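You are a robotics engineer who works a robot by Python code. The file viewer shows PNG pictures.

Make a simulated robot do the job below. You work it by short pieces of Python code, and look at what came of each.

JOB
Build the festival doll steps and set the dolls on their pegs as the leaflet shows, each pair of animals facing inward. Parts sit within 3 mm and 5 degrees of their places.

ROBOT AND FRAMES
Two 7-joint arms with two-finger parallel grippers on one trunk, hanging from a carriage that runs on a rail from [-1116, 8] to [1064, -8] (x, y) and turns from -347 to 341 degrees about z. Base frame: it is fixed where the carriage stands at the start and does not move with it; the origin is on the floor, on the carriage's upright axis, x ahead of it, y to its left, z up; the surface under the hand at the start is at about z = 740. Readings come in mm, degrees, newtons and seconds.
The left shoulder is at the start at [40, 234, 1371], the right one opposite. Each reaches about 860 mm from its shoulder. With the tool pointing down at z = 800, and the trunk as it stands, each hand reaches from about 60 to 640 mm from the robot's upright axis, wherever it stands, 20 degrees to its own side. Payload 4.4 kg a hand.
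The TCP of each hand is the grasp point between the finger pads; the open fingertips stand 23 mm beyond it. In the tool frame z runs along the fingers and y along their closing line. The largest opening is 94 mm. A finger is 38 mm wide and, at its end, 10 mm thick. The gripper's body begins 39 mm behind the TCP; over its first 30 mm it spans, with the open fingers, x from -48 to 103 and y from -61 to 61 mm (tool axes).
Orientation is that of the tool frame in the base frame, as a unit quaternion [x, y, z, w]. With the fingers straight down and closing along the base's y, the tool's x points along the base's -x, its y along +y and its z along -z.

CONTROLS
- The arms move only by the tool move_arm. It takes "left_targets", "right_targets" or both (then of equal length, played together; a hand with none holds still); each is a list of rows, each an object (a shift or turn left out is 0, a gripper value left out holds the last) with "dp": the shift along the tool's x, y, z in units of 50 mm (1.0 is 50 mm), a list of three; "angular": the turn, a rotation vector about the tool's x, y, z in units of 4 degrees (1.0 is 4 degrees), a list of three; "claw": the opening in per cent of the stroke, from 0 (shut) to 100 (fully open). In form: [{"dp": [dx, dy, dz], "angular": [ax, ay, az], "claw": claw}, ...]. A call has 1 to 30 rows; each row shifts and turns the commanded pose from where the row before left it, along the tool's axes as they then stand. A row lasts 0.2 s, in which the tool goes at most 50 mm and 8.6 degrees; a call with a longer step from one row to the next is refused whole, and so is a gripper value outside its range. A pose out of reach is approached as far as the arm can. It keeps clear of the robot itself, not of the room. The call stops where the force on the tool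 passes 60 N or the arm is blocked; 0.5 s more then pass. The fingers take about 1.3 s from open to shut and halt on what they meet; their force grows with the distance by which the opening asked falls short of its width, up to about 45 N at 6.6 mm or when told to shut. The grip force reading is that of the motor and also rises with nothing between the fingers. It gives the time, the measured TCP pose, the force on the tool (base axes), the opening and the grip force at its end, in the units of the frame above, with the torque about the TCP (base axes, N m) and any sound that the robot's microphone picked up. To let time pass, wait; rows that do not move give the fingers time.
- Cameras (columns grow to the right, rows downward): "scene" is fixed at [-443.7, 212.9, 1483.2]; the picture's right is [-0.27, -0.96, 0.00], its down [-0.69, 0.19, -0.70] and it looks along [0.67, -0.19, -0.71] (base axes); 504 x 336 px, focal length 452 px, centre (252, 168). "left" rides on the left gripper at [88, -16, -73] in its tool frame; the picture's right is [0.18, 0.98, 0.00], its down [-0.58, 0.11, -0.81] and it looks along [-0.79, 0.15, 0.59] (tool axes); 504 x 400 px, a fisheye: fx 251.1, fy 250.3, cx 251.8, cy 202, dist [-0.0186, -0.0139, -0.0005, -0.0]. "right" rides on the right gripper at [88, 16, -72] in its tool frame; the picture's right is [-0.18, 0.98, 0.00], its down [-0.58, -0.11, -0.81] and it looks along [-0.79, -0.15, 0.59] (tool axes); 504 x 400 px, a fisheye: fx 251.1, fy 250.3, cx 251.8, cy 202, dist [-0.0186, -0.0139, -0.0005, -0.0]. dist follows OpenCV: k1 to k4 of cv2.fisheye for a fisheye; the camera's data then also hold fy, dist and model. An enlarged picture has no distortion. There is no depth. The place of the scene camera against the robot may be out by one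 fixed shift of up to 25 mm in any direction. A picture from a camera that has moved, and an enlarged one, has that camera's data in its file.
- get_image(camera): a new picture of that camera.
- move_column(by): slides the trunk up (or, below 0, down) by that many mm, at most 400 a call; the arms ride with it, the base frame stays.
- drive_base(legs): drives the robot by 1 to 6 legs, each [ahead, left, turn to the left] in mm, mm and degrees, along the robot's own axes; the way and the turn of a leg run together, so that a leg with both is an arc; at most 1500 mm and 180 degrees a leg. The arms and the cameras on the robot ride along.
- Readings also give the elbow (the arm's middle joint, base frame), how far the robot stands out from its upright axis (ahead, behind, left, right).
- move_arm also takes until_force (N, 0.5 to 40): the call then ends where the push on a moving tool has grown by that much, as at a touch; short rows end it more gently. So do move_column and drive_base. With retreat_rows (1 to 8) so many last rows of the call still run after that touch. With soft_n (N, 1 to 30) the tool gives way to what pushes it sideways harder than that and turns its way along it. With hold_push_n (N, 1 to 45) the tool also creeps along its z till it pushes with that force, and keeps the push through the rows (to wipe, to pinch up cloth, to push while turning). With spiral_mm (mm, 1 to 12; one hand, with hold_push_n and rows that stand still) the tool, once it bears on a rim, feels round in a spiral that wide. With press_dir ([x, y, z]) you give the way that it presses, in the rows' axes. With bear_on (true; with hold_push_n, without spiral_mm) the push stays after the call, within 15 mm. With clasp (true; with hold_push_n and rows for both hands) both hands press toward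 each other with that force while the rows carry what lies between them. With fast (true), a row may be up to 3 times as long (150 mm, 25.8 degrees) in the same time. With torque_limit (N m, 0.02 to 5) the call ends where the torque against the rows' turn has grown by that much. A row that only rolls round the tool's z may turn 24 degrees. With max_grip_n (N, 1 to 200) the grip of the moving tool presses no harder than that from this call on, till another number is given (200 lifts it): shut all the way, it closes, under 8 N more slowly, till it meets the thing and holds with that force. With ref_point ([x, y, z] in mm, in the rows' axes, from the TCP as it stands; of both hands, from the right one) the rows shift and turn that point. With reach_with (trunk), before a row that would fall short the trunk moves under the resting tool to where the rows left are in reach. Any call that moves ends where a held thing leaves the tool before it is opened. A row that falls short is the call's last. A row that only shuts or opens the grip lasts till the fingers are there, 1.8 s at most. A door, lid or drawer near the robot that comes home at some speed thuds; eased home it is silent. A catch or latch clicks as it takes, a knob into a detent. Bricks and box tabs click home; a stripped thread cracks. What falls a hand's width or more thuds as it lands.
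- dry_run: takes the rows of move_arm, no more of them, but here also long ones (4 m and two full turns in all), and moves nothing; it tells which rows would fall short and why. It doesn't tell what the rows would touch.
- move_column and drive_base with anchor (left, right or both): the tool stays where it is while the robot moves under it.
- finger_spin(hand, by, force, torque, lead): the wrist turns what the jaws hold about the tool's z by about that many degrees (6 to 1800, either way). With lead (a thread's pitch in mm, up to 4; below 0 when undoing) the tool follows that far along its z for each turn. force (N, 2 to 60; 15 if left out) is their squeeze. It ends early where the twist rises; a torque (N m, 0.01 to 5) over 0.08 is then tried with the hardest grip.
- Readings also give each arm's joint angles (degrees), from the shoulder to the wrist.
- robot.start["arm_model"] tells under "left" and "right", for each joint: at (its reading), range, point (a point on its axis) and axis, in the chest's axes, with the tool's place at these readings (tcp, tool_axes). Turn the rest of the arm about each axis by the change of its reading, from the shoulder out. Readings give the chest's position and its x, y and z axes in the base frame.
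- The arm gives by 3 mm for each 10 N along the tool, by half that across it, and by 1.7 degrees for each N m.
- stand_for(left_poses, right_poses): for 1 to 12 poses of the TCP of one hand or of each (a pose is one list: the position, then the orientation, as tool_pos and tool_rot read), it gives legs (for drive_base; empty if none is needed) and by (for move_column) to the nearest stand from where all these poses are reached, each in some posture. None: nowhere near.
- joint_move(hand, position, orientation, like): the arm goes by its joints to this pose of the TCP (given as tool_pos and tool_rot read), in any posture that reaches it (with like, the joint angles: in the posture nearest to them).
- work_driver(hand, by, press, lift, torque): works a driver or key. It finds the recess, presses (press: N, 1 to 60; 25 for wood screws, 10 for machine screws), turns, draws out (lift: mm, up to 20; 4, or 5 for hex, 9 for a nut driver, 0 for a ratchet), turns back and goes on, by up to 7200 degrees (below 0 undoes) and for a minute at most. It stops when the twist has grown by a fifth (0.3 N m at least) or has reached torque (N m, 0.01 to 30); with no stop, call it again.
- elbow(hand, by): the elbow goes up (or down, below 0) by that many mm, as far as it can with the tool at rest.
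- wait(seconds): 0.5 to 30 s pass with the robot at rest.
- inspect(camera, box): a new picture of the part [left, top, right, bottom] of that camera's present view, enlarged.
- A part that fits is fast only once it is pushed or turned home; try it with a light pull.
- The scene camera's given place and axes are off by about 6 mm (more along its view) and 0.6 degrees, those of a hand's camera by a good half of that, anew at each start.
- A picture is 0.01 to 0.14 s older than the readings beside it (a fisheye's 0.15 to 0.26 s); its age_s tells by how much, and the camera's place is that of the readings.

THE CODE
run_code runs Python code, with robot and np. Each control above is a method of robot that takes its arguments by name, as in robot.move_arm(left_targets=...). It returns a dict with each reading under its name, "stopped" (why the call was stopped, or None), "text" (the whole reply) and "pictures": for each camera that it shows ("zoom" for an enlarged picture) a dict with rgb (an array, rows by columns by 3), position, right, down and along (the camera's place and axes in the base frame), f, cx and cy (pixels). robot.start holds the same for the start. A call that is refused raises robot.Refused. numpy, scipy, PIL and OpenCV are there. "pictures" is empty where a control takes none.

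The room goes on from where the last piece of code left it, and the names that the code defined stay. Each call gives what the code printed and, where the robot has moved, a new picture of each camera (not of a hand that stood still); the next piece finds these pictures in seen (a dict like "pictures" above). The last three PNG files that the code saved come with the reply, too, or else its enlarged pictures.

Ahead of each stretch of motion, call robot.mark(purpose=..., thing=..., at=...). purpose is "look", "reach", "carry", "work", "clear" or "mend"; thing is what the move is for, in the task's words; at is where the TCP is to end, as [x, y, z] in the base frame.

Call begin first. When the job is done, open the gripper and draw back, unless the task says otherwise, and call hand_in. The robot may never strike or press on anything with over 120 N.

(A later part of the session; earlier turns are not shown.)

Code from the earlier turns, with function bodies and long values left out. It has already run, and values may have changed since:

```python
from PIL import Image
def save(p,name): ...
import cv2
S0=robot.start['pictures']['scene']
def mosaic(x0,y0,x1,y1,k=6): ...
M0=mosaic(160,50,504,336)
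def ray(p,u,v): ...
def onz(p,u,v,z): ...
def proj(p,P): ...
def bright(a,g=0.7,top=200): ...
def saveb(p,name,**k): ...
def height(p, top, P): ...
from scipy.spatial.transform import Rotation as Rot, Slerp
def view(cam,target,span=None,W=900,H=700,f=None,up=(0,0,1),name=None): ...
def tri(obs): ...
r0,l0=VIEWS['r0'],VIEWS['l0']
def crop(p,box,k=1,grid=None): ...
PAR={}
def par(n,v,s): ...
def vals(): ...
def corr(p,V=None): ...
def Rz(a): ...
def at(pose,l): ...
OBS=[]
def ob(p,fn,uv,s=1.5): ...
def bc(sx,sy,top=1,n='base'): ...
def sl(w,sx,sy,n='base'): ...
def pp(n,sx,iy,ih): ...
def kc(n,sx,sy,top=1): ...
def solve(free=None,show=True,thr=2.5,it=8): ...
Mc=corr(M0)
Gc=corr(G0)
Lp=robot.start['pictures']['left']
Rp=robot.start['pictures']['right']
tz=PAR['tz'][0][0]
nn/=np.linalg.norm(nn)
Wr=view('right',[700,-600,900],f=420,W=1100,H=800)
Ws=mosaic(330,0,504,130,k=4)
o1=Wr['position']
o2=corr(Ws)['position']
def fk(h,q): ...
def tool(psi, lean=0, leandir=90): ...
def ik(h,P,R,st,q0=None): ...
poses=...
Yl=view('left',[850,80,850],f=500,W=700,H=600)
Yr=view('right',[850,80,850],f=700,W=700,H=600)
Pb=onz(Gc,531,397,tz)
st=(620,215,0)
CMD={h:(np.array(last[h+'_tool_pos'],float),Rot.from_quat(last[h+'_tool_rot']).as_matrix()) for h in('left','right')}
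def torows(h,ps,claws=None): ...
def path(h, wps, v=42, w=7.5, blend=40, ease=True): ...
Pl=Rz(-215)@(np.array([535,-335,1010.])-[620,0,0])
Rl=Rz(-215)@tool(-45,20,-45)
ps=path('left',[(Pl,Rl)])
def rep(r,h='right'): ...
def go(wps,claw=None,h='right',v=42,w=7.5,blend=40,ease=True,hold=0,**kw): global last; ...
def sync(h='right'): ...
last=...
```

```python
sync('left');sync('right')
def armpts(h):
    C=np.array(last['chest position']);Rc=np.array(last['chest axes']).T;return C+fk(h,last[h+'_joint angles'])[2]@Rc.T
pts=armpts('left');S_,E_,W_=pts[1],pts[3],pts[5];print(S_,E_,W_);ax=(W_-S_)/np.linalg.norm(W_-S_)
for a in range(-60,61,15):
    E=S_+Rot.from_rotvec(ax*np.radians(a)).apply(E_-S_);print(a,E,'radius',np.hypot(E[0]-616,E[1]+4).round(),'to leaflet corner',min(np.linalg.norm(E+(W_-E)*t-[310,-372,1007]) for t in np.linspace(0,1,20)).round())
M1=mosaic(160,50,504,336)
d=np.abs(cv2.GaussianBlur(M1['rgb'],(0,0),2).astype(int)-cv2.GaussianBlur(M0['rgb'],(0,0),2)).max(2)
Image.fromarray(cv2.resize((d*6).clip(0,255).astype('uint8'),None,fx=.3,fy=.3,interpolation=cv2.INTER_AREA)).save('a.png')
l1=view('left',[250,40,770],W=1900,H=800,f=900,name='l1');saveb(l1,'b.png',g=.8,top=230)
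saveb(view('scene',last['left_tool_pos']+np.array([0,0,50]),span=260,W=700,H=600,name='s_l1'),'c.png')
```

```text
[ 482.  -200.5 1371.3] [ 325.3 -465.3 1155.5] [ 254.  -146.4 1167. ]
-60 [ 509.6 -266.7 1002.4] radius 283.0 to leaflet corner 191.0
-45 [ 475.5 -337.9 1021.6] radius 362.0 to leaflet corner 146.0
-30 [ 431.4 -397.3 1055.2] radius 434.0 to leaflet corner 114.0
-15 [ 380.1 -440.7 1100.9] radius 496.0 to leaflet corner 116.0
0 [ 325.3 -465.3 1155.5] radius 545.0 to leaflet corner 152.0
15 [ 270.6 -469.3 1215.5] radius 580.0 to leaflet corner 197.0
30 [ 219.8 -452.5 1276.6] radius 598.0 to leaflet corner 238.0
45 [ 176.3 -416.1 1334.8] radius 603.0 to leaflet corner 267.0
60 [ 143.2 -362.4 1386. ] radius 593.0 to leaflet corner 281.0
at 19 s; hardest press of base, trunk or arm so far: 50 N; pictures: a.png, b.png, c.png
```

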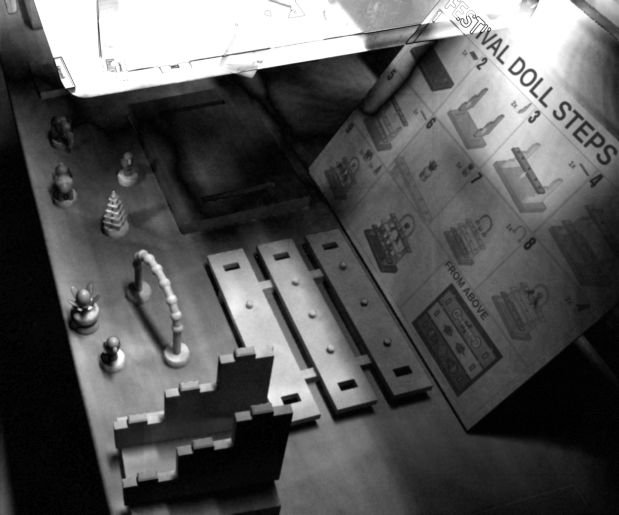

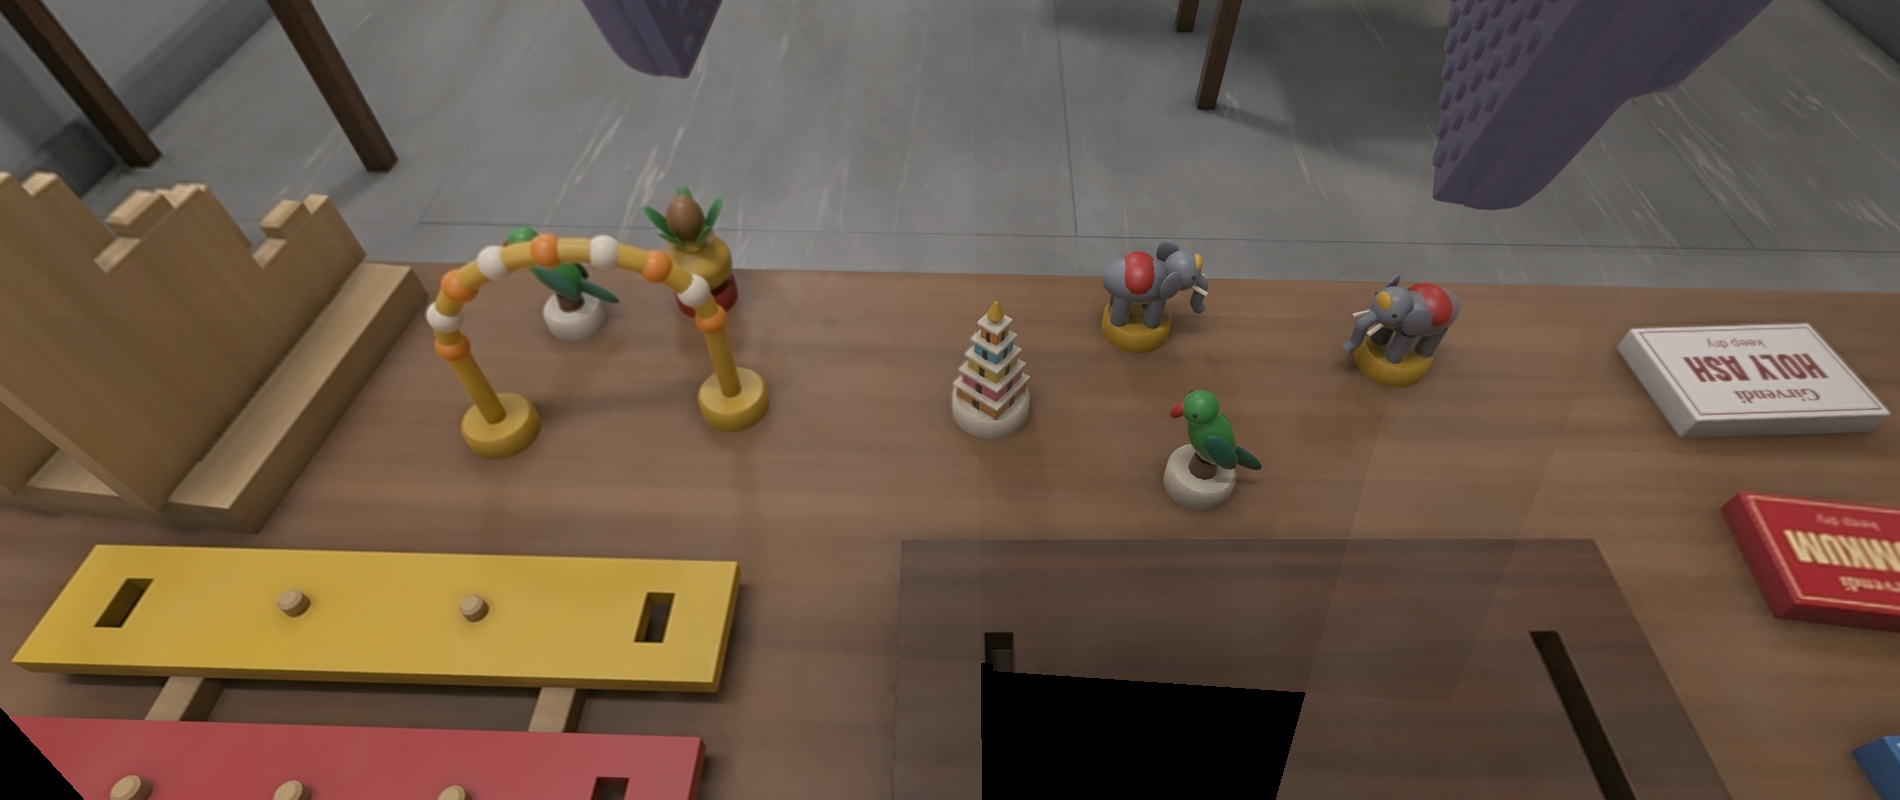

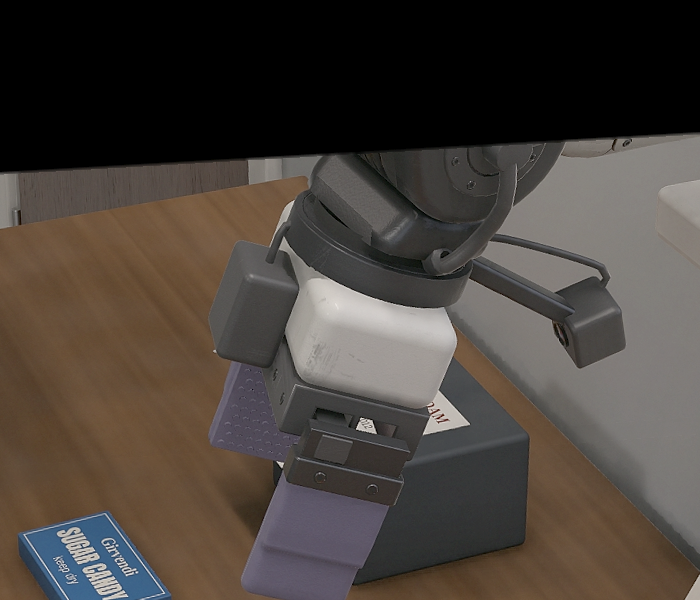

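```python
d=ray(corr(S0),414.5,42);Sc=corr(S0);b=onz(Mc,1029,567,tz);cn=Sc['position']+d*((b-Sc['position'])@nn)/(d@nn);print('leaflet corner',cn)
if cn[0]<320 and cn[2]<1015:
    robot.mark(purpose='mend',thing='left elbow, away from the window side',at=last['left_tool_pos'])
    last=robot.elbow(hand='left',by=-130);print(last['text'])
```

```text
leaflet corner [ 299.2 -375.6 1009.3]
clock: 20.8
left_tool_pos: [267.2, -91.9, 1013.7]
left_tool_rot: [-0.604, 0.778, 0.109, 0.138]
left_wrist_force: [-0.6, 0.4, -0.8]
left_ft_torque: [0.0, 0.0, 0.03]
left_finger_gap: 93.9
left_finger_force: 0.1
left_joint angles: [-13.3, 22.5, -2.7, 138.3, 42.7, -108.5, -50.8]
left_elbow: [465.3, -348.6, 1025.9]
right_tool_pos: [295.4, 402.4, 1078.4]
right_tool_rot: [0.977, -0.213, 0.0, 0.0]
right_wrist_force: [0.0, 0.7, 0.8]
right_ft_torque: [-0.03, 0.02, -0.01]
right_finger_gap: 93.9
right_finger_force: 0.0
right_joint angles: [38.3, 40.6, -43.4, 113.0, 57.4, -108.9, 50.8]
right_elbow: [587.0, 515.2, 1150.4]
trunk travel left (down, up): [-508.0, 262.0]
robot x, y, heading: [616.5, -4.6, 155.5]
stands out: [515.0, 94.0, 446.0, 545.0]
chest position: [616.2, -3.7, 1371.0]
chest axes: [[-0.9092, 0.4163, -0.0001], [-0.4163, -0.9092, -0.0006], [-0.0003, -0.0005, 1.0]]
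hardest press of base, trunk or arm so far: 50 N
stops so far: 1
at 21 s; hardest press of base, trunk or arm so far: 50 N; pictures: scene
```

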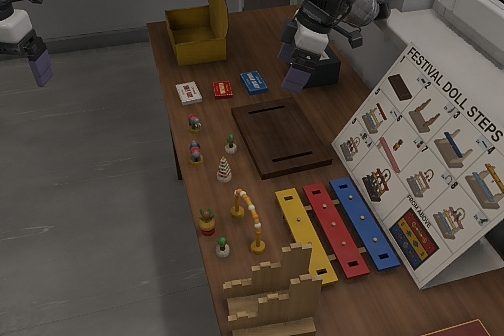

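```python
robot.mark(purpose='reach',thing='side panel',at=[104,-76,1078])
last=robot.drive_base(legs=[[0,0,59.5]]);print(last['text']);sync('left');sync('right')
```

```text
clock: 23.7
left_tool_pos: [511.9, -350.8, 1013.6]
left_tool_rot: [0.909, -0.378, -0.161, -0.065]
left_wrist_force: [0.9, -0.3, -0.1]
left_ft_torque: [-0.01, 0.0, -0.01]
left_finger_gap: 93.9
left_finger_force: 0.1
left_joint angles: [-13.3, 22.7, -2.9, 138.4, 42.6, -108.4, -50.6]
left_elbow: [836.2, -310.5, 1025.5]
right_tool_pos: [102.3, -72.4, 1077.8]
right_tool_rot: [0.955, 0.297, 0.0, 0.0]
right_wrist_force: [0.1, -0.2, -0.3]
right_ft_torque: [0.0, 0.0, 0.01]
right_finger_gap: 93.9
right_finger_force: 0.0
right_joint angles: [38.3, 40.6, -43.4, 112.9, 57.3, -109.0, 50.8]
right_elbow: [153.2, 235.8, 1150.2]
trunk travel left (down, up): [-507.0, 263.0]
robot x, y, heading: [616.9, -5.8, -145.4]
stands out: [515.0, 94.0, 448.0, 544.0]
chest position: [616.0, -4.2, 1371.0]
chest axes: [[-0.8232, -0.5677, 0.0], [0.5677, -0.8232, 0.0002], [-0.0001, 0.0002, 1.0]]
hardest press of base, trunk or arm so far: 50 N
stops so far: 1
at 24 s; hardest press of base, trunk or arm so far: 50 N; pictures: scene, right, left
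```

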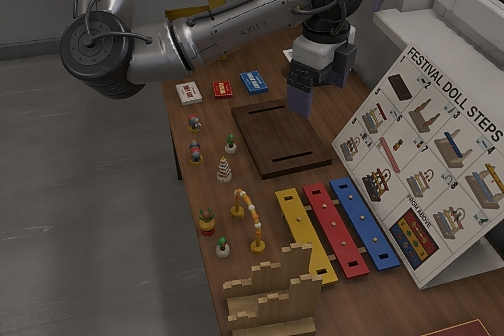

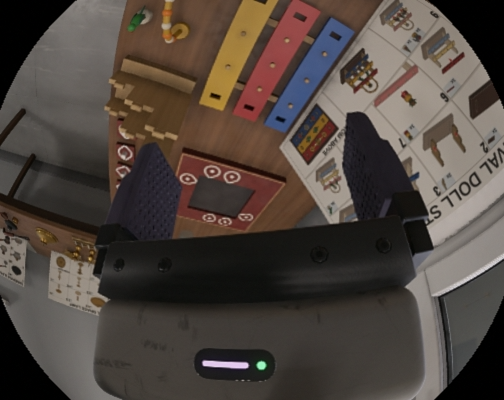

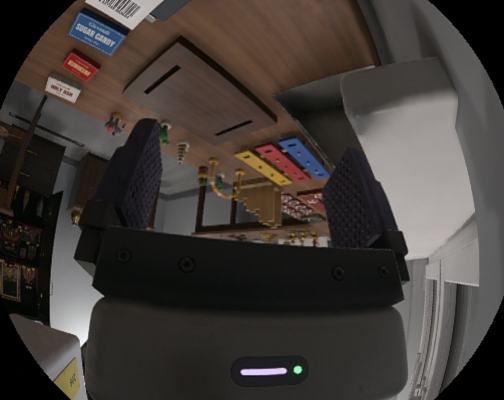

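```python
r2=view('right',[20,-40,770],W=1400,H=1100,f=1100,name='r2');saveb(r2,'a.png',g=.8,top=230)
l2=view('left',[370,-108,790],W=1200,H=800,f=1400,name='l2');saveb(l2,'b.png',g=.8,top=230)
```

```text
at 24 s; hardest press of base, trunk or arm so far: 50 N; pictures: a.png, b.png
```

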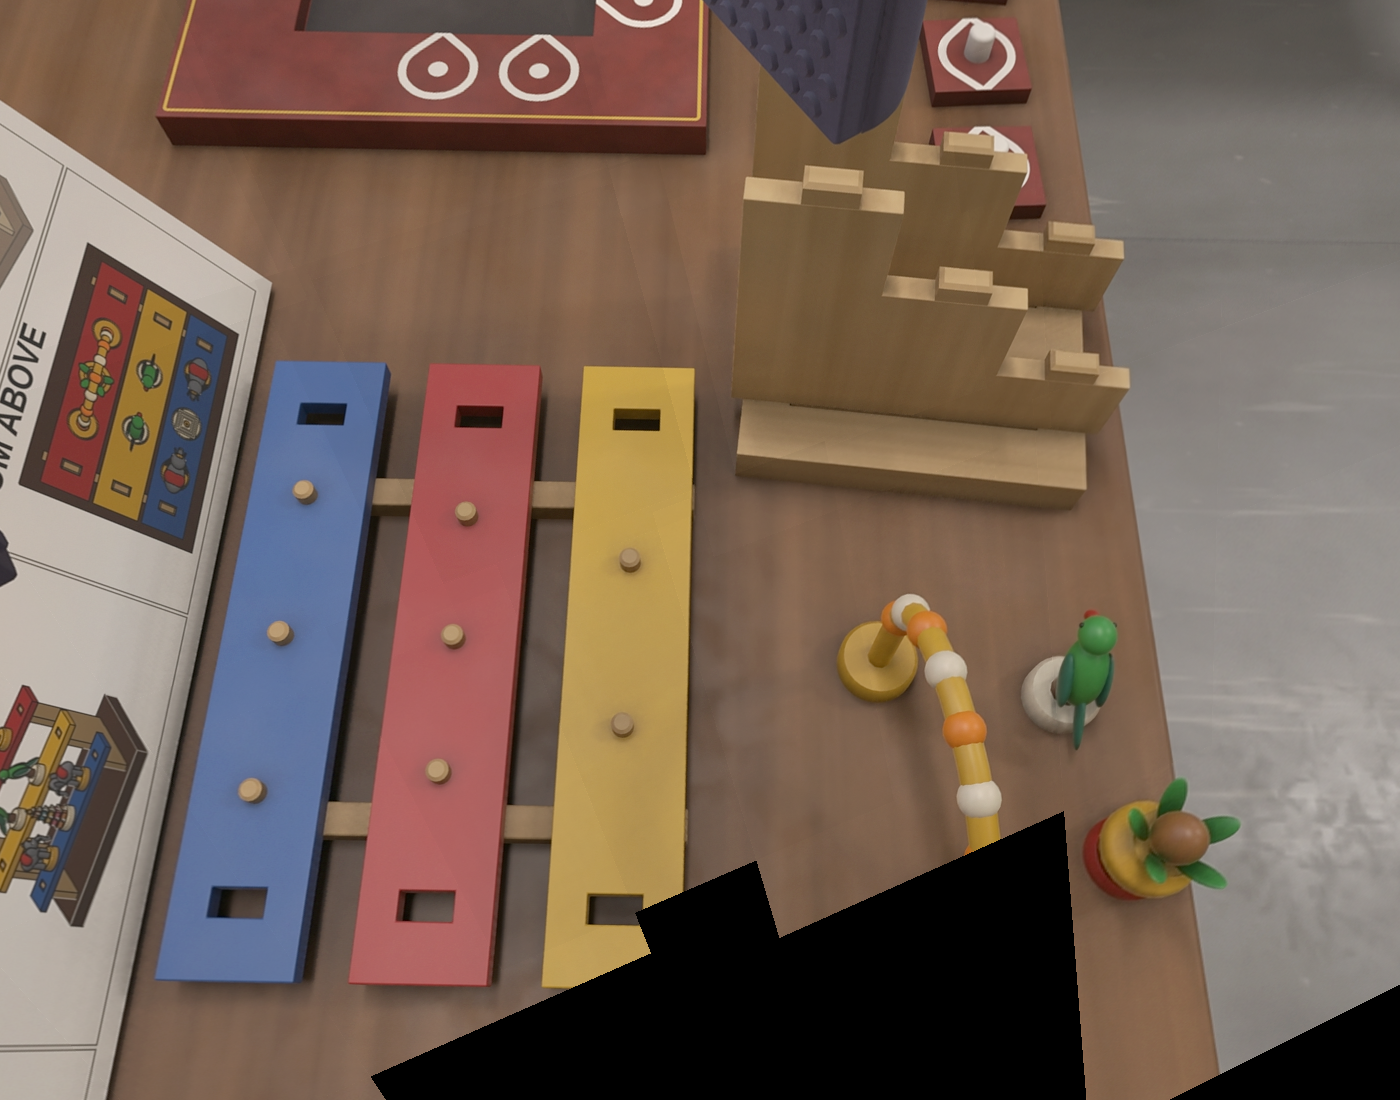

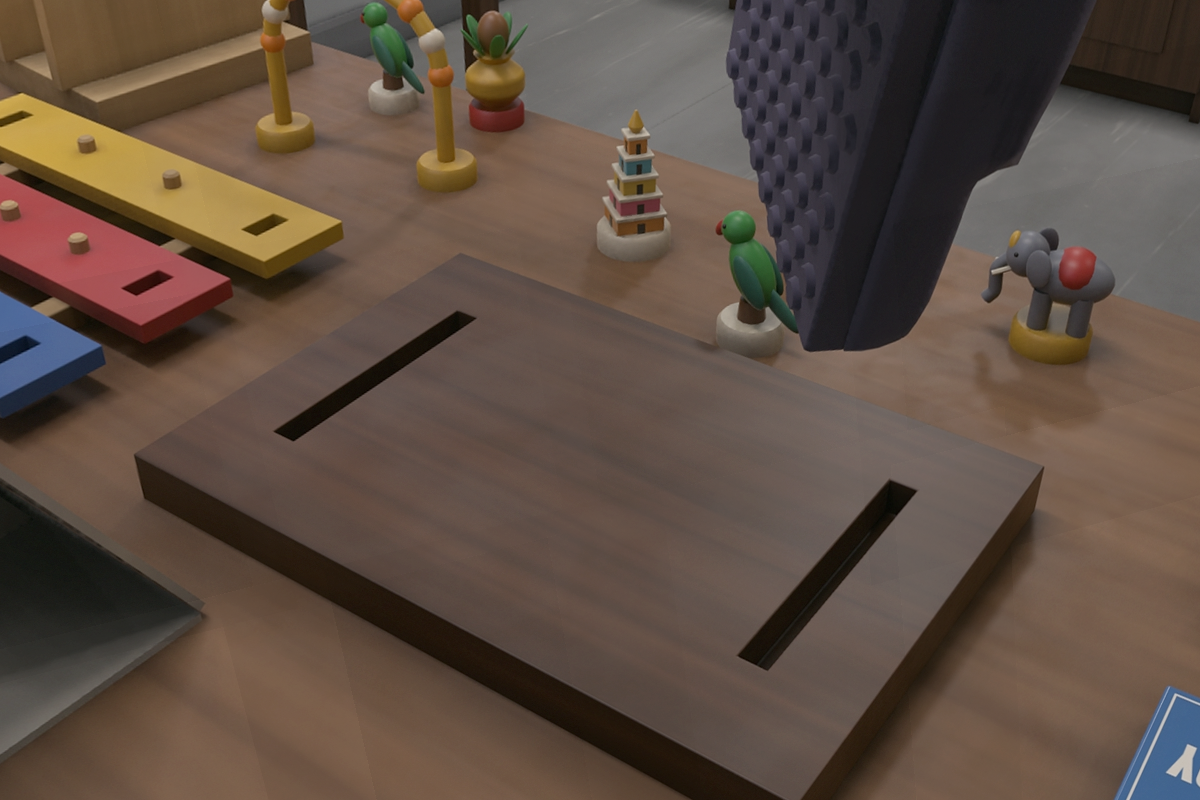

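```python
def stand(p,n,s=.5): p['stand']='n_'+n;par('n_'+n,[0]*6,[s]*3+[.1]*3)
for o in OBS:
    if o[0].get('cam')=='left':o[0]['stand']='n_l0'
    if o[0].get('cam')=='right':o[0]['stand']='n_r0'
for p,n in [(l0,'l0'),(r0,'r0'),(l1,'l1')]: stand(p,n,1)
for p,n in [(l2,'l2'),(r2,'r2')]: stand(p,n)
for n,pts in dict(Bl=[(277,361),(387,363),(155,979),(300,981)],R=[(430,364),(541,366),(349,983),(489,985)],Y=[(584,366),(695,368),(542,987)]).items():
    for i,uv in zip([(-1,-1),(-1,1),(1,-1),(1,1)],pts): ob(r2,kc(n,*i),uv,1)
for i,uv in [((1,3,0),(732,397)),((1,3,3),(744,199)),((-1,3,3),(746,178)),((1,2,3),(902,213)),((-1,2,3),(904,192)),((1,2,2),(883,294)),((1,1,2),(1027,309)),((-1,1,2),(1027,289)),((1,1,1),(997,375)),((1,0,1),(1130,388)),((-1,0,1),(1128,369)),((1,0,0),(1100,432))]: ob(r2,pp('A',*i),uv,1)
for i,uv in [((1,1,2),(1026,172)),((-1,1,2),(1026,155)),((1,2,2),(890,160)),((1,1,1),(997,247)),((1,0,1),(1124,259)),((-1,0,1),(1122,241)),((1,0,0),(1096,308))]: ob(r2,pp('B',*i),uv,1)
for fn,uv in [(bc(-1,1),(461,253)),(bc(-1,-1),(135,456)),(bc(-1,-1,0),(144,498)),(bc(1,1),(1044,467)),(bc(1,1,0),(1035,510)),(sl(-1,-1,1),(458,311)),(sl(-1,1,1),(477,318)),(sl(-1,-1,-1),(274,431)),(sl(-1,1,-1),(294,440)),(sl(1,-1,1),(890,479)),(sl(1,1,1),(917,490)),(sl(1,-1,-1),(737,656)),(sl(1,1,-1),(767,670)),(kc('Y',1,1),(342,221)),(kc('Y',1,-1),(265,260)),(kc('Y',-1,1),(22,93)),(kc('R',1,1),(230,278)),(kc('R',1,-1),(139,325)),(kc('Bl',1,1),(101,346))]: ob(l2,fn,uv,1)
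for fn,uv in [(kc('Y',-1,1),(96,545)),(kc('Y',1,1),(738,562)),(kc('Y',-1,-1),(13,660)),(kc('Y',1,-1),(716,683)),(bc(-1,1),(902,541)),(bc(1,1),(1595,539)),(sl(-1,-1,1),(985,632)),(sl(-1,1,1),(1013,632)),(sl(1,-1,1),(1529,631)),(sl(1,1,1),(1557,631)),(kc('R',1,1),(701,738))]: ob(l1,fn,uv,1)
par('pg',[58,50,30,7],4)
def peg(n,i): return lambda V: at(V[n],[i*V['pg'][{'B':0,'R':1,'Y':2}[n[0]]],0,V['pg'][3]])
for fn,a,b in [(peg('Bl',-1),(303,489),(1293,1136)),(peg('Bl',0),(278,631),(1216,1002)),(peg('Bl',1),(250,789),(1145,882)),(peg('R',-1),(466,511),(1103,1160)),(peg('R',0),(452,634),(1043,1042)),(peg('R',1),(438,769),(987,933)),(peg('Y',1),(623,723),(832,1012))]: ob(r2,fn,a,1.3);ob(M0,fn,b,2)
solve()
print(onz(corr(r2),790,405,PAR['A'][0][2]),onz(corr(r2),1036,429,PAR['A'][0][2]))
print([onz(corr(r2),*uv,PAR['Bl'][0][2]) for uv in [(212,886),(268,887),(206,918),(264,919),(302,402),(344,425)]])
```

```text
scene [ -8.34 -19.36  12.23  -0.59  -0.75  -0.09] +- [2.58 2.51 2.17 0.07 0.07 0.14]
left [-0.55  2.67 -2.31  0.45  0.26 -0.06] +- [1.03 1.23 1.12 0.11 0.14 0.09]
right [-2.17  4.21 -2.48  0.28 -0.22  0.11] +- [1.05 1.43 1.01 0.14 0.15 0.14]
tz [743.87] +- [1.29]
base [ 366.64 -111.18  763.11    1.8 ] +- [0.54 0.55 1.25 0.15]
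bd [129.83  87.75  94.96   4.94  50.56] +- [0.36 0.26 0.27 0.09 0.17]
pd [ 74.81  24.94   4.3   34.49  76.66 118.5 ] +- [0.23 0.1  0.06 0.34 0.4  0.5 ]
A [-49.63  50.91 763.74  -5.38] +- [1.41 1.32 1.31 0.17]
B [-109.47   56.52  763.75   -5.33] +- [1.56 1.46 1.31 0.17]
kd [119.79  22.96   8.28] +- [0.34 0.1  0.57]
Y [ 54.3  -62.12 764.11   0.01] +- [1.14 1.05 1.28 0.15]
R [  54.13 -126.21  764.08   -0.01] +- [1.14 1.07 1.27 0.16]
Bl [  54.13 -190.25  764.06    0.01] +- [1.18 1.12 1.28 0.16]
n_l0 [ 0.41  0.47 -0.51  0.03 -0.01  0.07] +- [0.86 0.84 0.84 0.09 0.1  0.09]
n_r0 [ 0.8   0.51  0.44  0.01 -0.05  0.11] +- [0.92 0.9  0.87 0.09 0.1  0.09]
n_l1 [ 0.82 -1.93  1.04 -0.1  -0.08  0.1 ] +- [0.68 0.66 0.59 0.09 0.08 0.08]
n_l2 [-0.28  0.03 -0.04 -0.04  0.08 -0.15] +- [0.48 0.48 0.45 0.08 0.09 0.07]
n_r2 [ 0.04  0.29  0.08  0.05 -0.07 -0.13] +- [0.49 0.49 0.48 0.09 0.09 0.09]
pg [58.01 49.98 31.97  6.18] +- [0.34 0.33 0.46 0.35]
rms 0.77 [(68, [300.0, 981.0], [-5.7, 0.7]), (116, [13.0, 660.0], [-1.3, 2.4]), (117, [716.0, 683.0], [-3.0, -0.4])]
[-48.9  -0.1 763.7] [-39.6  99.6 763.7]
[array([ 144.1, -200.2,  764.1]), array([ 144.1, -181.1,  764.1]), array([ 154.4, -200.2,  764.1]), array([ 154.4, -180.6,  764.1]), array([ -46.4, -199.7,  764.1]), array([ -36. , -181. ,  764.1])]
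at 24 s; hardest press of base, trunk or arm so far: 50 N; pictures: none, as the robot has not moved
```

```python
def TP(l,h='right'): return np.array(last[h+'_tool_pos'])+Rot.from_quat(last[h+'_tool_rot']).apply(l)
g2=view('right',TP([20,0,-30]),W=1600,H=1000,f=800,name='g2');g2['stand']='n_r2';saveb(g2,'a.png',g=.55,top=200)
s2=view('scene',TP([0,0,-30]),span=230,W=800,H=600,name='s2');saveb(s2,'b.png',g=.6)
```

```text
at 24 s; hardest press of base, trunk or arm so far: 50 N; pictures: a.png, b.png
```

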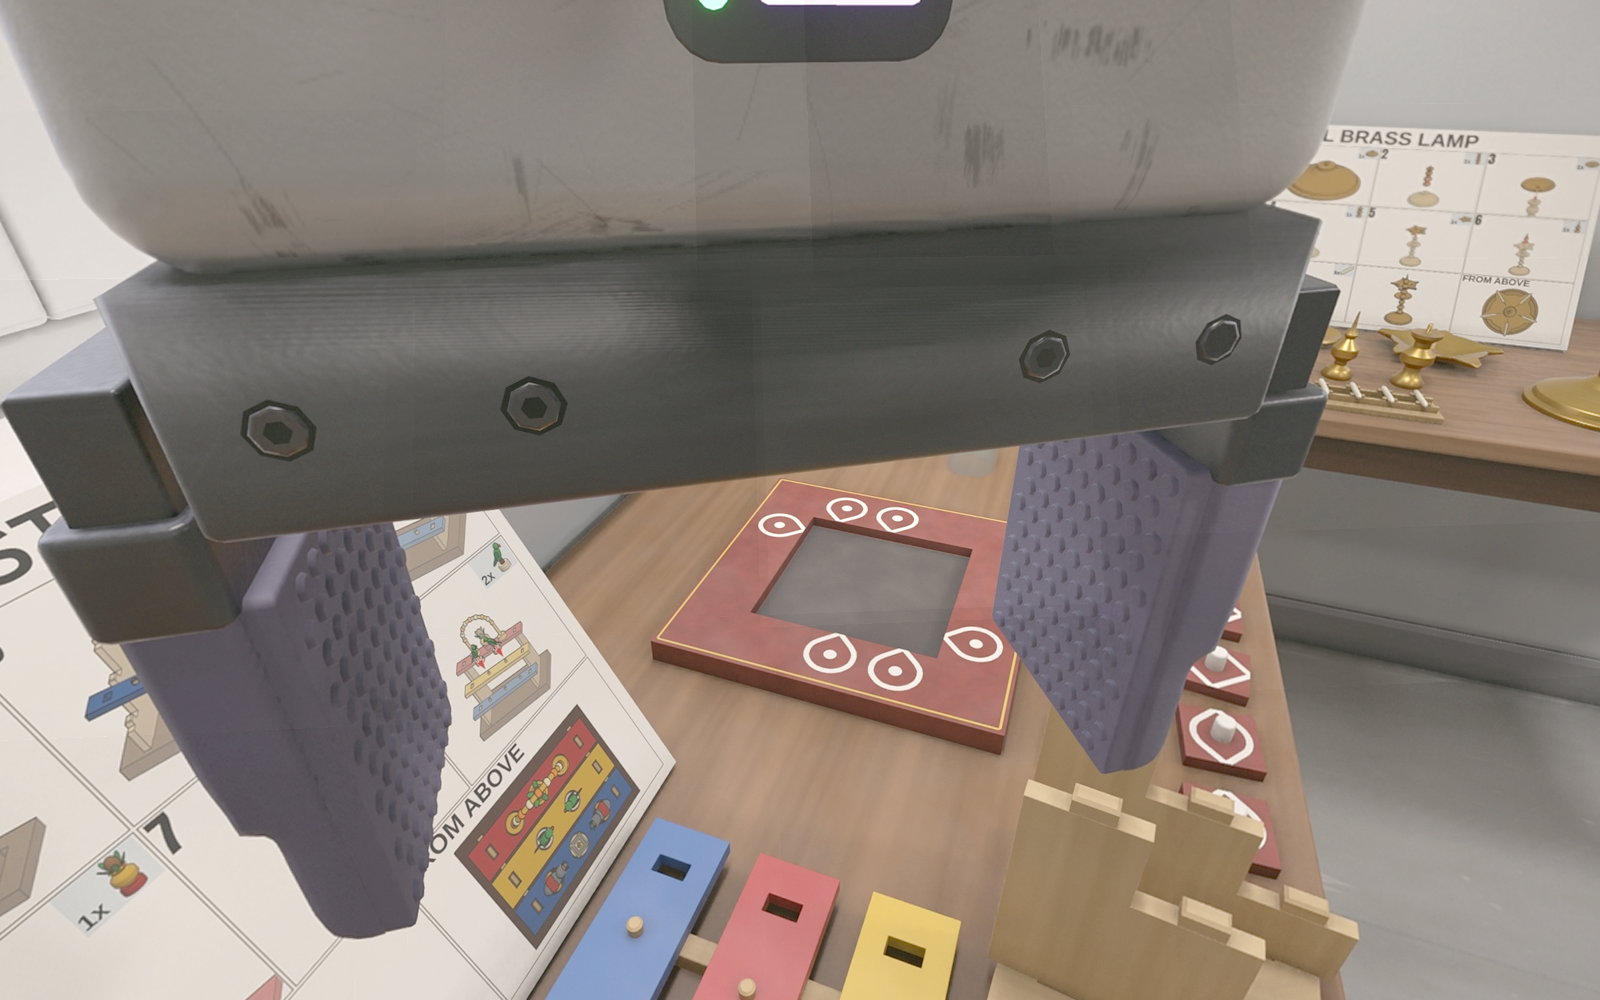

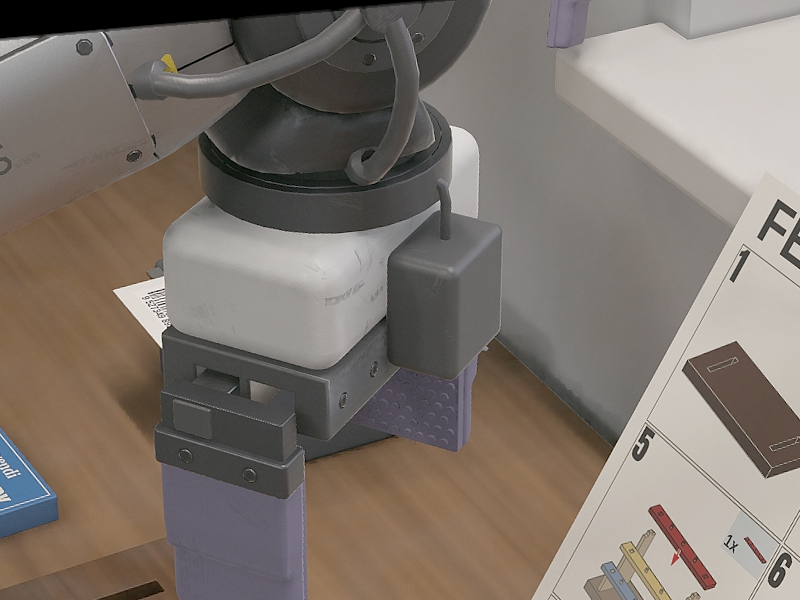

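```python
def toolpose(p,V,h='right'):
    T,q=p[h+'_pose'];R=Rot.from_quat(q).as_matrix();k=p.get('stand_'+h,p.get('stand'))
    if k in V: return T+V[k][:3],Rot.from_rotvec(V[k][3:],degrees=True).as_matrix()@R
    return T,R
def tl(p,f):
    p={k:v for k,v in p.items() if k!='rgb'}
    def fn(V):
        T,R=toolpose(p,V);return T+R@np.array(f(V),float)
    return fn
s2['stand']='n_r2'
par('scr',[25,40,21,-50],3);par('rail',[24,48,-60,-39],[3,3,3,.5]);par('tip',[17,47.5,23],[2,.7,.7]);par('fs',[10,61,-34],[3,.7,4])
def scr(sx,sy,i): return lambda V:[sx*V['scr'][0],sy*V['scr'][i],V['scr'][3]]
def rail(sx,sy,i): return lambda V:[sx*V['rail'][0],sy*V['rail'][1],V['rail'][i]]
def tip(sx,sy): return lambda V:[sx*V['tip'][0],sy*V['tip'][1],V['tip'][2]]
for f,uv,s in [(scr(1,1,1),(278,432),1),(scr(1,1,2),(534,407),1),(scr(1,-1,2),(1046,357),1),(scr(1,-1,1),(1221,340),1),(rail(1,1,2),(97,298),3),(rail(1,-1,2),(1322,219),3),(rail(1,1,3),(205,543),4),(rail(1,-1,3),(1259,415),4),(tip(1,-1),(1105,773),5),(tip(-1,-1),(994,618),5),(tip(1,1),(414,927),6)]: ob(g2,tl(g2,f),uv,s)
for f,uv,s in [(scr(-1,-1,1),(344,400),1),(scr(-1,-1,2),(374,369),1),(rail(-1,-1,2),(329,378),1.5),(rail(1,-1,2),(162,333),1.5),(rail(-1,-1,3),(328,440),1.5),(lambda V:[V['fs'][0],-V['fs'][1],V['fs'][2]],(185,455),1),(lambda V:[-V['fs'][0],-V['fs'][1],V['fs'][2]],(250,475),1)]: ob(s2,tl(s2,f),uv,s)
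OBS[68]=(OBS[68][0],OBS[68][1],np.array([295.,981]),3)
solve()
A=PAR['A'][0];gA=at(A,[0,-40,106]);RA=tool(90+A[3])
print(gA,robot.dry_run(right_targets=torows('right',path('right',[(gA+[0,0,100],RA),(gA,RA)])))['text'])
```

```text
scene [ -6.52 -16.02   6.13  -0.78  -0.77  -0.18] +- [1.72 1.49 1.55 0.06 0.06 0.09]
left [-0.16 -0.22 -0.33  0.47  0.17 -0.04] +- [0.87 0.99 0.84 0.11 0.11 0.09]
right [-0.73  3.06  0.64  0.67 -0.45  0.14] +- [0.19 0.42 0.51 0.11 0.11 0.06]
tz [740.79] +- [0.95]
base [ 366.45 -110.78  759.97    1.71] +- [0.46 0.46 0.9  0.1 ]
bd [129.63  87.63  94.81   4.93  50.49] +- [0.28 0.21 0.21 0.09 0.14]
pd [ 74.65  24.87   4.3   34.48  76.4  118.03] +- [0.2  0.09 0.06 0.33 0.38 0.45]
A [-49.3   51.91 760.98  -5.39] +- [0.88 0.77 0.96 0.13]
B [-108.91   57.7   760.99   -5.32] +- [1.02 0.86 0.96 0.13]
kd [119.57  22.86   8.05] +- [0.27 0.09 0.56]
Y [ 54.73 -61.26 761.01  -0.12] +- [0.77 0.62 0.92 0.11]
R [  54.48 -125.19  761.     -0.17] +- [0.78 0.63 0.91 0.11]
Bl [  54.48 -189.15  761.     -0.24] +- [0.83 0.68 0.91 0.12]
n_l0 [ 0.69  0.38 -0.53  0.04 -0.02  0.07] +- [0.85 0.84 0.83 0.09 0.1  0.09]
n_r0 [ 0.84  0.47  0.46  0.   -0.05  0.14] +- [0.79 0.7  0.84 0.09 0.09 0.09]
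n_l1 [ 0.75 -2.15  0.78 -0.11 -0.08  0.09] +- [0.67 0.65 0.58 0.09 0.08 0.07]
n_l2 [-0.33  0.03 -0.13 -0.05  0.08 -0.16] +- [0.48 0.47 0.45 0.08 0.09 0.07]
n_r2 [ 0.03  0.42  0.35  0.16  0.03 -0.1 ] +- [0.48 0.46 0.46 0.08 0.08 0.08]
pg [57.81 49.85 31.82  6.18] +- [0.32 0.32 0.45 0.35]
scr [ 27.73  38.78  21.31 -48.42] +- [0.27 0.29 0.17 0.45]
rail [ 26.96  46.3  -58.42 -39.65] +- [0.26 0.33 0.47 0.42]
tip [18.71 48.13 23.26] +- [0.55 0.43 0.56]
fs [ 10.23  59.61 -30.98] +- [0.21 0.48 0.58]
rms 0.87 [(63, [172.0, 380.0], [-2.6, -26.0]), (64, [461.0, 339.0], [-7.2, -22.8]), (79, [902.0, 213.0], [3.0, 1.5]), (87, [1100.0, 432.0], [-2.6, 0.0]), (94, [1096.0, 308.0], [-2.7, 1.3]), (117, [716.0, 683.0], [-3.1, -0.4]), (153, [162.0, 333.0], [-7.5, -2.3])]
[-53.1  12.1 867. ] every row is in reach
at 24 s; hardest press of base, trunk or arm so far: 50 N; pictures: scene
```

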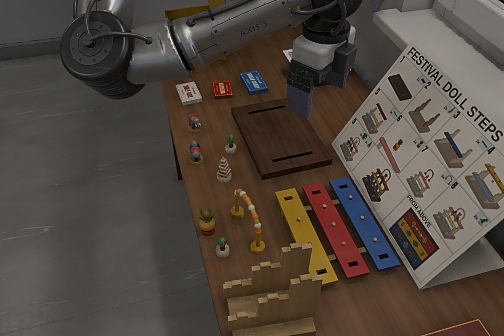

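```python
for i in (153,64,63): OBS.pop(i)
solve(show=['A','B','base','scene','right','tz'])
A=PAR['A'][0];gA=at(A,[0,-38,95]);RA=tool(90+A[3])
robot.mark(purpose='reach',thing='side panel',at=gA.tolist())
go([(gA+[0,0,100],RA),(gA,RA)],claw=34)
def panel_edges():
    w,s,t,h1,h2,h3=PAR['pd'][0];E=[]
    o=[(w,0),(w,h1),(59,h1),(59,h1+7),(41,h1+7),(41,h1),(s,h1),(s,h2),(9,h2),(9,h2+7),(-9,h2+7),(-9,h2),(-s,h2),(-s,h3),(-41,h3),(-41,h3+7),(-59,h3+7),(-59,h3),(-w,h3),(-w,0),(-50,0),(-50,-12),(50,-12),(50,0)]
    for a,b in zip(o,o[1:]+o[:1]):
        for x in(-t,t):E.append(([x,*a],[x,*b]))
        E.append(([-t,*a],[t,*a]))
    return np.array(E,float)
def rect(cx,cy,hx,hy,z): 
    c=[[cx+hx,cy+hy,z],[cx-hx,cy+hy,z],[cx-hx,cy-hy,z],[cx+hx,cy-hy,z]];return np.array([(c[i],c[(i+1)%4]) for i in range(4)],float)
def place(E,pose): return E@Rz(pose[3]).T+pose[:3]
def draw(p,Es,g=.65,top=210):
    im=bright(p['rgb'],g,top).copy();q=corr(p)
    for E,col in zip(Es,[(0,255,0),(255,0,255),(0,255,255),(255,255,0),(255,0,0)]*3):
        for a,b in E:
            if min((a-q['position'])@q['along'],(b-q['position'])@q['along'])<5: continue
            uv=((proj(q,[a,b])-.5)*16).round().astype(int);cv2.line(im,tuple(uv[0].tolist()),tuple(uv[1].tolist()),col,1,cv2.LINE_AA,4)
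    return im
def sv(name,*ims):
    H=max(i.shape[0] for i in ims);Image.fromarray(np.hstack([np.pad(i,((0,H-i.shape[0]),(0,0),(0,0))) for i in ims])).save(name)
r3=view('right',TP([30,0,10]),W=700,H=900,f=800,name='r3');s3=view('scene',at(A,[0,0,80]),span=200,W=800,H=800,name='s3')
sv('a.png',draw(r3,[place(panel_edges(),A)]),draw(s3,[place(panel_edges(),A)]))
```

```text
scene [ -7.4  -17.56   5.13  -0.78  -0.78  -0.09] +- [1.9  1.53 1.64 0.07 0.07 0.1 ]
right [-1.08  2.37  0.68  0.56 -0.32  0.12] +- [0.2  0.44 0.53 0.12 0.11 0.06]
tz [739.98] +- [1.01]
base [ 366.24 -111.04  759.16    1.8 ] +- [0.46 0.47 0.96 0.1 ]
A [-49.85  51.01 760.17  -5.32] +- [0.96 0.8  1.03 0.13]
B [-109.49   56.69  760.2    -5.24] +- [1.11 0.89 1.02 0.13]
rms 0.72 [(77, [902.0, 213.0], [2.4, 1.3]), (92, [1096.0, 308.0], [-2.4, 1.3]), (115, [716.0, 683.0], [-3.1, -0.5])]
t 26.8 pos [-55.7  15.9 858.9] cmd [-53.4  13.2 855.2] rot err [0.17 0.15 0.21] F [-0.6, -0.6, 0.5] Tq [0.01, 0.01, 0.0] gap 33.8 0.0 stop None
   q [38.1, 39.3, -54.1, 61.9, 56.8, -71.2, -34.6] elbow [158.9, 231.2, 1142.6] ["right joints allow a turn about the tool's z of: [270.0, -140.0]", 'hardest press of base, trunk or arm so far: 50 N', 'stops so far: 1']
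at 27 s; hardest press of base, trunk or arm so far: 50 N; pictures: scene, right, a.png
```

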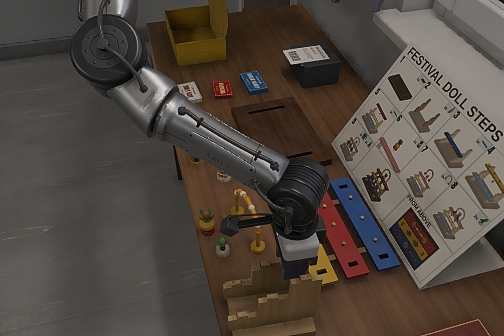

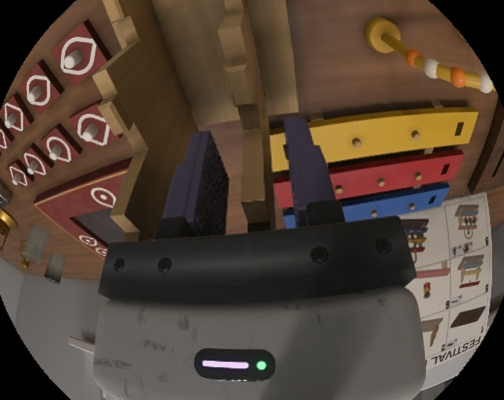

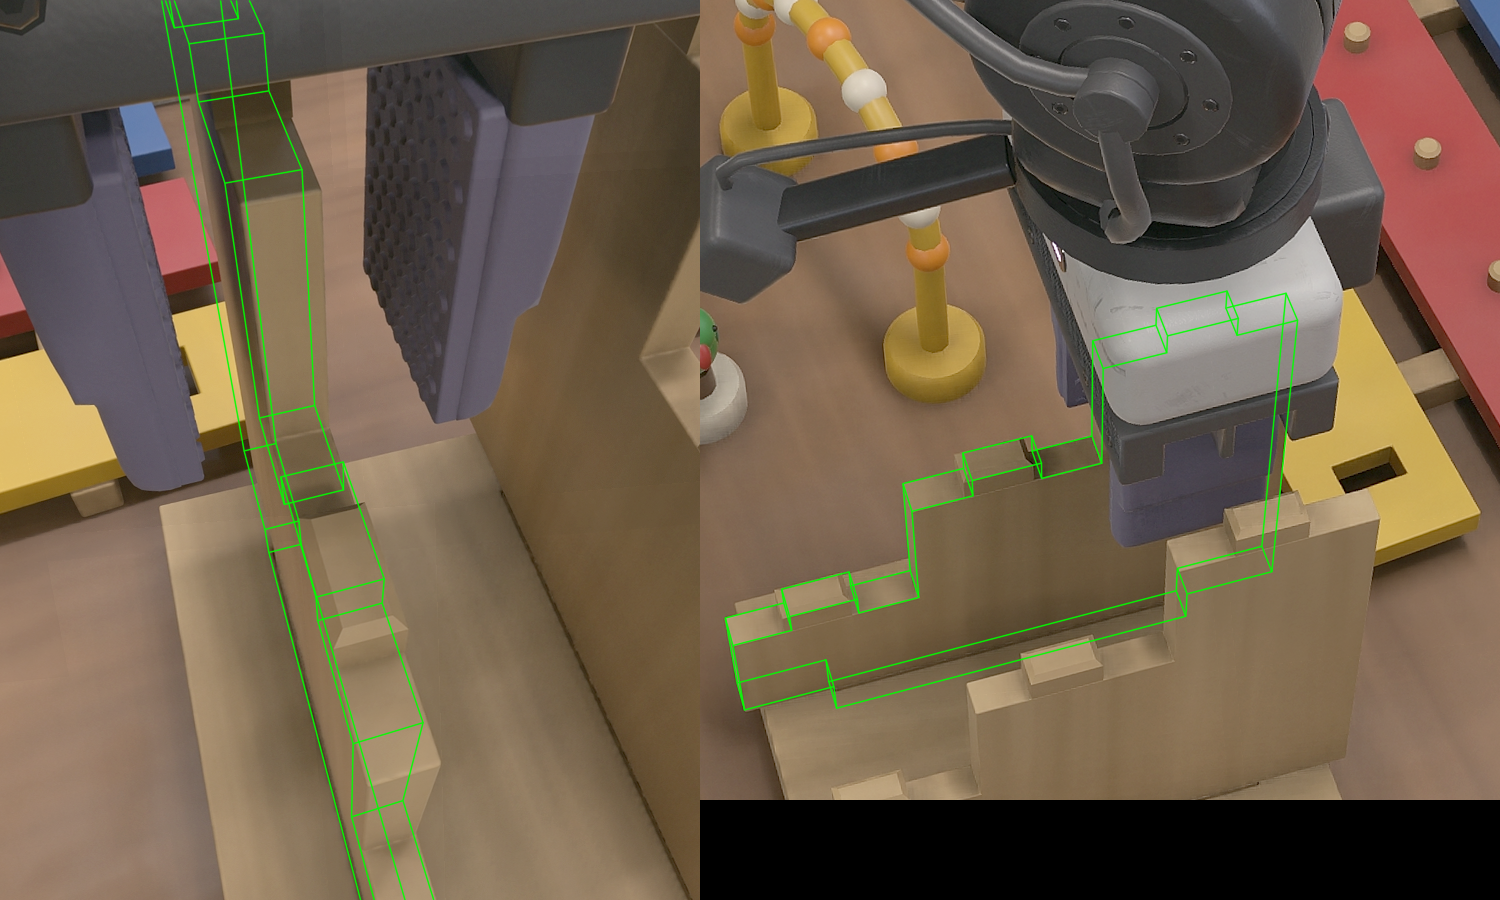

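```python
def mount(p,h='right'):
    T,q=p[h+'_pose'];R=Rot.from_quat(q).as_matrix();return R.T@(p['position']-T),R.T@p['R0']
for p in (r0,r2,r3): m=mount(p);print(np.array2string(m[0],precision=2),np.array2string(m[1].T.ravel(),precision=4))
print(robot.get_image(camera='right')['text'],robot.get_image(camera='right')['taken'])
stand(r3,'r3',2);s3['stand']='n_r3'
for i,uv in [((1,2,3),(241,204)),((-1,2,3),(321,190)),((1,1,2),(368,784)),((-1,1,2),(440,762)),((-1,2,2),(331,428)),((1,2,2),(276,441)),((1,1,1),(365,855)),((-1,1,1),(417,839))]: ob(r3,pp('A',*i),uv,2)
ob(r3,pp('B',1,2,2),(641,356),2)
for f,uv in [(rail(1,-1,2),(1114-700,436)),(rail(-1,-1,2),(1338-700,384)),(rail(1,-1,3),(1120-700,485)),(rail(-1,-1,3),(1334-700,432))]: ob(s3,tl(s3,f),uv,2)
solve(show=['A','B','base','scene','right','tz','n_r3','n_r2','pd'])
```

```text
[ 86.5  16.6 -72.7] [-0.1839  0.983   0.0003 -0.5809 -0.1084 -0.8066 -0.7929 -0.1484  0.591 ]
[ 88.07  16.69 -71.9 ] [-0.1841  0.9829  0.     -0.5808 -0.1088 -0.8067 -0.793  -0.1486  0.5909]
[ 86.8   16.25 -71.61] [-0.1862  0.9825 -0.0025 -0.5809 -0.1121 -0.8062 -0.7923 -0.1488  0.5916]
taken 
scene [ -6.59 -15.89   5.79  -0.83  -0.72  -0.13] +- [1.66 1.39 1.47 0.06 0.06 0.09]
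right [-0.86  2.88  0.84  0.56 -0.34  0.11] +- [0.18 0.41 0.41 0.1  0.11 0.06]
tz [739.94] +- [0.92]
base [ 366.26 -110.78  759.1     1.77] +- [0.45 0.46 0.88 0.1 ]
pd [ 74.65  24.82   4.29  34.49  76.58 118.27] +- [0.19 0.08 0.05 0.33 0.36 0.42]
A [-49.75  51.74 760.15  -5.43] +- [0.83 0.72 0.92 0.12]
B [-109.35   57.45  760.21   -5.26] +- [0.96 0.81 0.92 0.13]
n_r2 [-0.07  0.54  0.14  0.22 -0.06 -0.16] +- [0.47 0.45 0.46 0.08 0.08 0.08]
n_r3 [ 0.15 -4.14 -1.1  -0.12  0.01  0.05] +- [0.83 0.72 0.62 0.09 0.09 0.09]
rms 0.83 [(77, [902.0, 213.0], [3.3, 1.4]), (85, [1100.0, 432.0], [-2.7, 0.2]), (92, [1096.0, 308.0], [-2.8, 1.3]), (115, [716.0, 683.0], [-3.0, -0.4]), (150, [329.0, 378.0], [-2.9, 2.7]), (161, [417.0, 839.0], [0.1, -5.3])]
at 27 s; hardest press of base, trunk or arm so far: 50 N; pictures: none, as the robot has not moved
```

```python
RM=Rot.from_matrix(mount(r2)[1]).as_matrix();PM=np.array([88,16,-72.])
def campose(p):
    R=p['R0']@RM.T;return p['position']-R@PM,Rot.from_matrix(R).as_quat()
STP={}
def newstand(p,n,s=1.5,sr=.15,reading=None):
    k='n_'+n;p['stand']=k;T,q=campose(p);STP[k]=(T,q);Tr,qr=reading or p['right_pose']
    m=np.r_[(Tr-T)/2,(Rot.from_quat(qr)*Rot.from_quat(q).inv()).as_rotvec(degrees=True)/2];par(k,m,[s]*3+[sr]*3);return k
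def toolpose(p,V=None,h='right'):
    V=V or vals();k=p if isinstance(p,str) else p['stand'];T,q=STP[k]
    return T+V[k][:3],Rot.from_rotvec(V[k][3:],degrees=True).as_matrix()@Rot.from_quat(q).as_matrix()
newstand(r2,'r2',1);newstand(r3,'r3',1);newstand(r0,'r0',1.5,.2)
for k in('n_l0','n_l1','n_l2'): PAR[k][2][:]=[1.5]*3+[.2]*3
OBS.pop(161)
solve(show=['A','B','base','scene','right','left','tz','n_r3','n_r2','n_r0','n_l0','n_l1','n_l2','pd','bd','kd'])
T,R=toolpose(r3);print('tool',T,'cam-derived',STP['n_r3'][0],'cmd',CMD['right'][0],np.array2string(Rot.from_matrix(R@CMD['right'][1].T).as_rotvec(degrees=True),precision=2))
print('fk',np.array(last['chest position'])+np.array(last['chest axes']).T@fk('right',last['right_joint angles'])[0])
A=PAR['A'][0];print('panel grip pt in tool',R.T@(at(A,[0,-38,95])-T),np.degrees(R.T@Rz(A[3])[:,0]))
```

```text
scene [ -6.03 -13.35   7.16  -0.78  -0.68  -0.29] +- [1.62 1.48 1.64 0.06 0.06 0.1 ]
left [ 0.24 -0.88  0.18  0.44  0.1  -0.02] +- [1.08 1.25 1.18 0.16 0.15 0.13]
right [-0.16  2.67  1.3   0.49 -0.36  0.17] +- [0.19 0.42 0.42 0.13 0.12 0.07]
tz [739.66] +- [0.99]
base [ 366.1  -110.06  758.83    1.62] +- [0.71 0.7  0.95 0.11]
bd [129.69  87.7   94.85   4.94  50.55] +- [0.31 0.23 0.23 0.09 0.15]
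pd [ 74.76  24.88   4.3   34.61  76.68 118.49] +- [0.19 0.08 0.05 0.33 0.37 0.44]
A [-49.58  53.64 760.03  -5.56] +- [0.8  0.76 0.96 0.13]
B [-109.23   59.5   760.1    -5.42] +- [0.9  0.83 0.96 0.14]
kd [119.72  22.9    7.88] +- [0.28 0.09 0.56]
n_l0 [ 0.42  0.65 -0.75  0.07 -0.01  0.13] +- [1.26 1.23 1.25 0.16 0.19 0.15]
n_r0 [-0.65  0.05 -0.06 -0.01 -0.03  0.27] +- [1.15 1.06 1.16 0.16 0.18 0.15]
n_l1 [ 0.68 -1.49  0.64 -0.17 -0.06  0.09] +- [1.02 1.06 0.95 0.17 0.14 0.13]
n_l2 [-0.72  0.11 -0.41 -0.04  0.05 -0.21] +- [1.22 1.2  0.99 0.14 0.15 0.13]
n_r2 [-0.33  2.36  0.6   0.35 -0.15 -0.28] +- [0.7  0.65 0.71 0.1  0.11 0.1 ]
n_r3 [-0.1  -1.32 -0.19 -0.22  0.01  0.09] +- [0.79 0.75 0.69 0.13 0.12 0.12]
rms 0.81 [(77, [902.0, 213.0], [3.5, 1.4]), (78, [904.0, 192.0], [2.5, 0.5]), (85, [1100.0, 432.0], [-2.8, 0.3]), (92, [1096.0, 308.0], [-3.0, 1.4]), (115, [716.0, 683.0], [-3.0, -0.4]), (160, [365.0, 855.0], [-0.3, -5.4]), (165, [634.0, 432.0], [1.3, -5.1])]
tool [-55.7  13.4 858.2] cam-derived [-55.6  14.8 858.4] cmd [-53.4  13.2 855.2] [-0.05  0.01  0.18]
fk [-55.1  15.9 858.5]
panel grip pt in tool [2.6 2.2 3.2] [-0.4 57.3 -0. ]
at 27 s; hardest press of base, trunk or arm so far: 50 N; pictures: none, as the robot has not moved
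```

```python
CMD['right']=(np.array([-55.7,14,858.3]),Rz(.18)@CMD['right'][1])
def grip(mm,h='right',**kw):
    global last
    last=robot.move_arm(**{h+'_targets':[dict(claw=mm/94*100)]},**kw);rep(last,h)
def cp(): return CMD['right'][0].copy()
RA=tool(90+A[3]-.1);g=cp()+R@[0,2.2,2]
last=robot.move_arm(right_targets=torows('right',[(g,RA)])+[dict(claw=0)]);CMD['right']=(g,RA);rep(last)
Bp=PAR['base'][0];Rb=tool(90+Bp[3]);tgt=at(Bp,[95,-40,96])
if 4<last['right_finger_gap']<11 and not last['stopped']:
    robot.mark(purpose='carry',thing='side panel',at=tgt.tolist())
    go([(g+[0,0,20],None)],v=10,ease=False,until_force=15)
    if not last['stopped']:
        go([(g+[0,0,125],None),(np.r_[230,-85,g[2]+125],Rb),(tgt+[0,0,70],Rb),(tgt+[0,0,24],Rb)],blend=[30,60,30])
```

```text
t 27.9 pos [-53.5  13.7 855.5] cmd [-53.5  13.8 856.3] rot err [ 0.08  0.08 -0.1 ] F [0.1, 0.1, 0.5] Tq [-0.02, -0.04, 0.01] gap 9.0 45.4 stop None
   q [37.9, 39.1, -54.0, 61.9, 56.5, -71.0, -33.9] elbow [160.2, 231.7, 1140.7] ["right joints allow a turn about the tool's z of: [270.0, -140.0]", 'hardest press of base, trunk or arm so far: 50 N', 'stops so far: 1']
t 29.2 pos [-51.5  13.2 872.4] cmd [-53.5  13.8 876.3] rot err [-0.08  0.08 -0.1 ] F [0.2, 0.5, -1.0] Tq [0.0, 0.0, -0.03] gap 8.9 45.4 stop None
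   q [38.0, 40.8, -53.6, 65.8, 56.7, -73.1, -32.2] elbow [156.4, 237.0, 1146.3] ["right joints allow a turn about the tool's z of: [270.0, -140.0]", 'hardest press of base, trunk or arm so far: 50 N', 'stops so far: 1']
t 33.5 pos [ 463.1 -151.8  875.1] cmd [ 462.2 -147.3  878.8] rot err [-0.08  0.08 -0.  ] F [0.1, 0.3, -1.4] Tq [0.01, -0.06, -0.03] gap 8.9 44.7 stop None
   q [19.4, 13.3, -82.3, 108.8, 21.1, -97.7, 28.0] elbow [311.7, 137.1, 1020.8] ["right joints allow a turn about the tool's z of: [160.0, -260.0]", 'hardest press of base, trunk or arm so far: 50 N', 'stops so far: 1']
at 33 s; hardest press of base, trunk or arm so far: 50 N; pictures: scene, right
```

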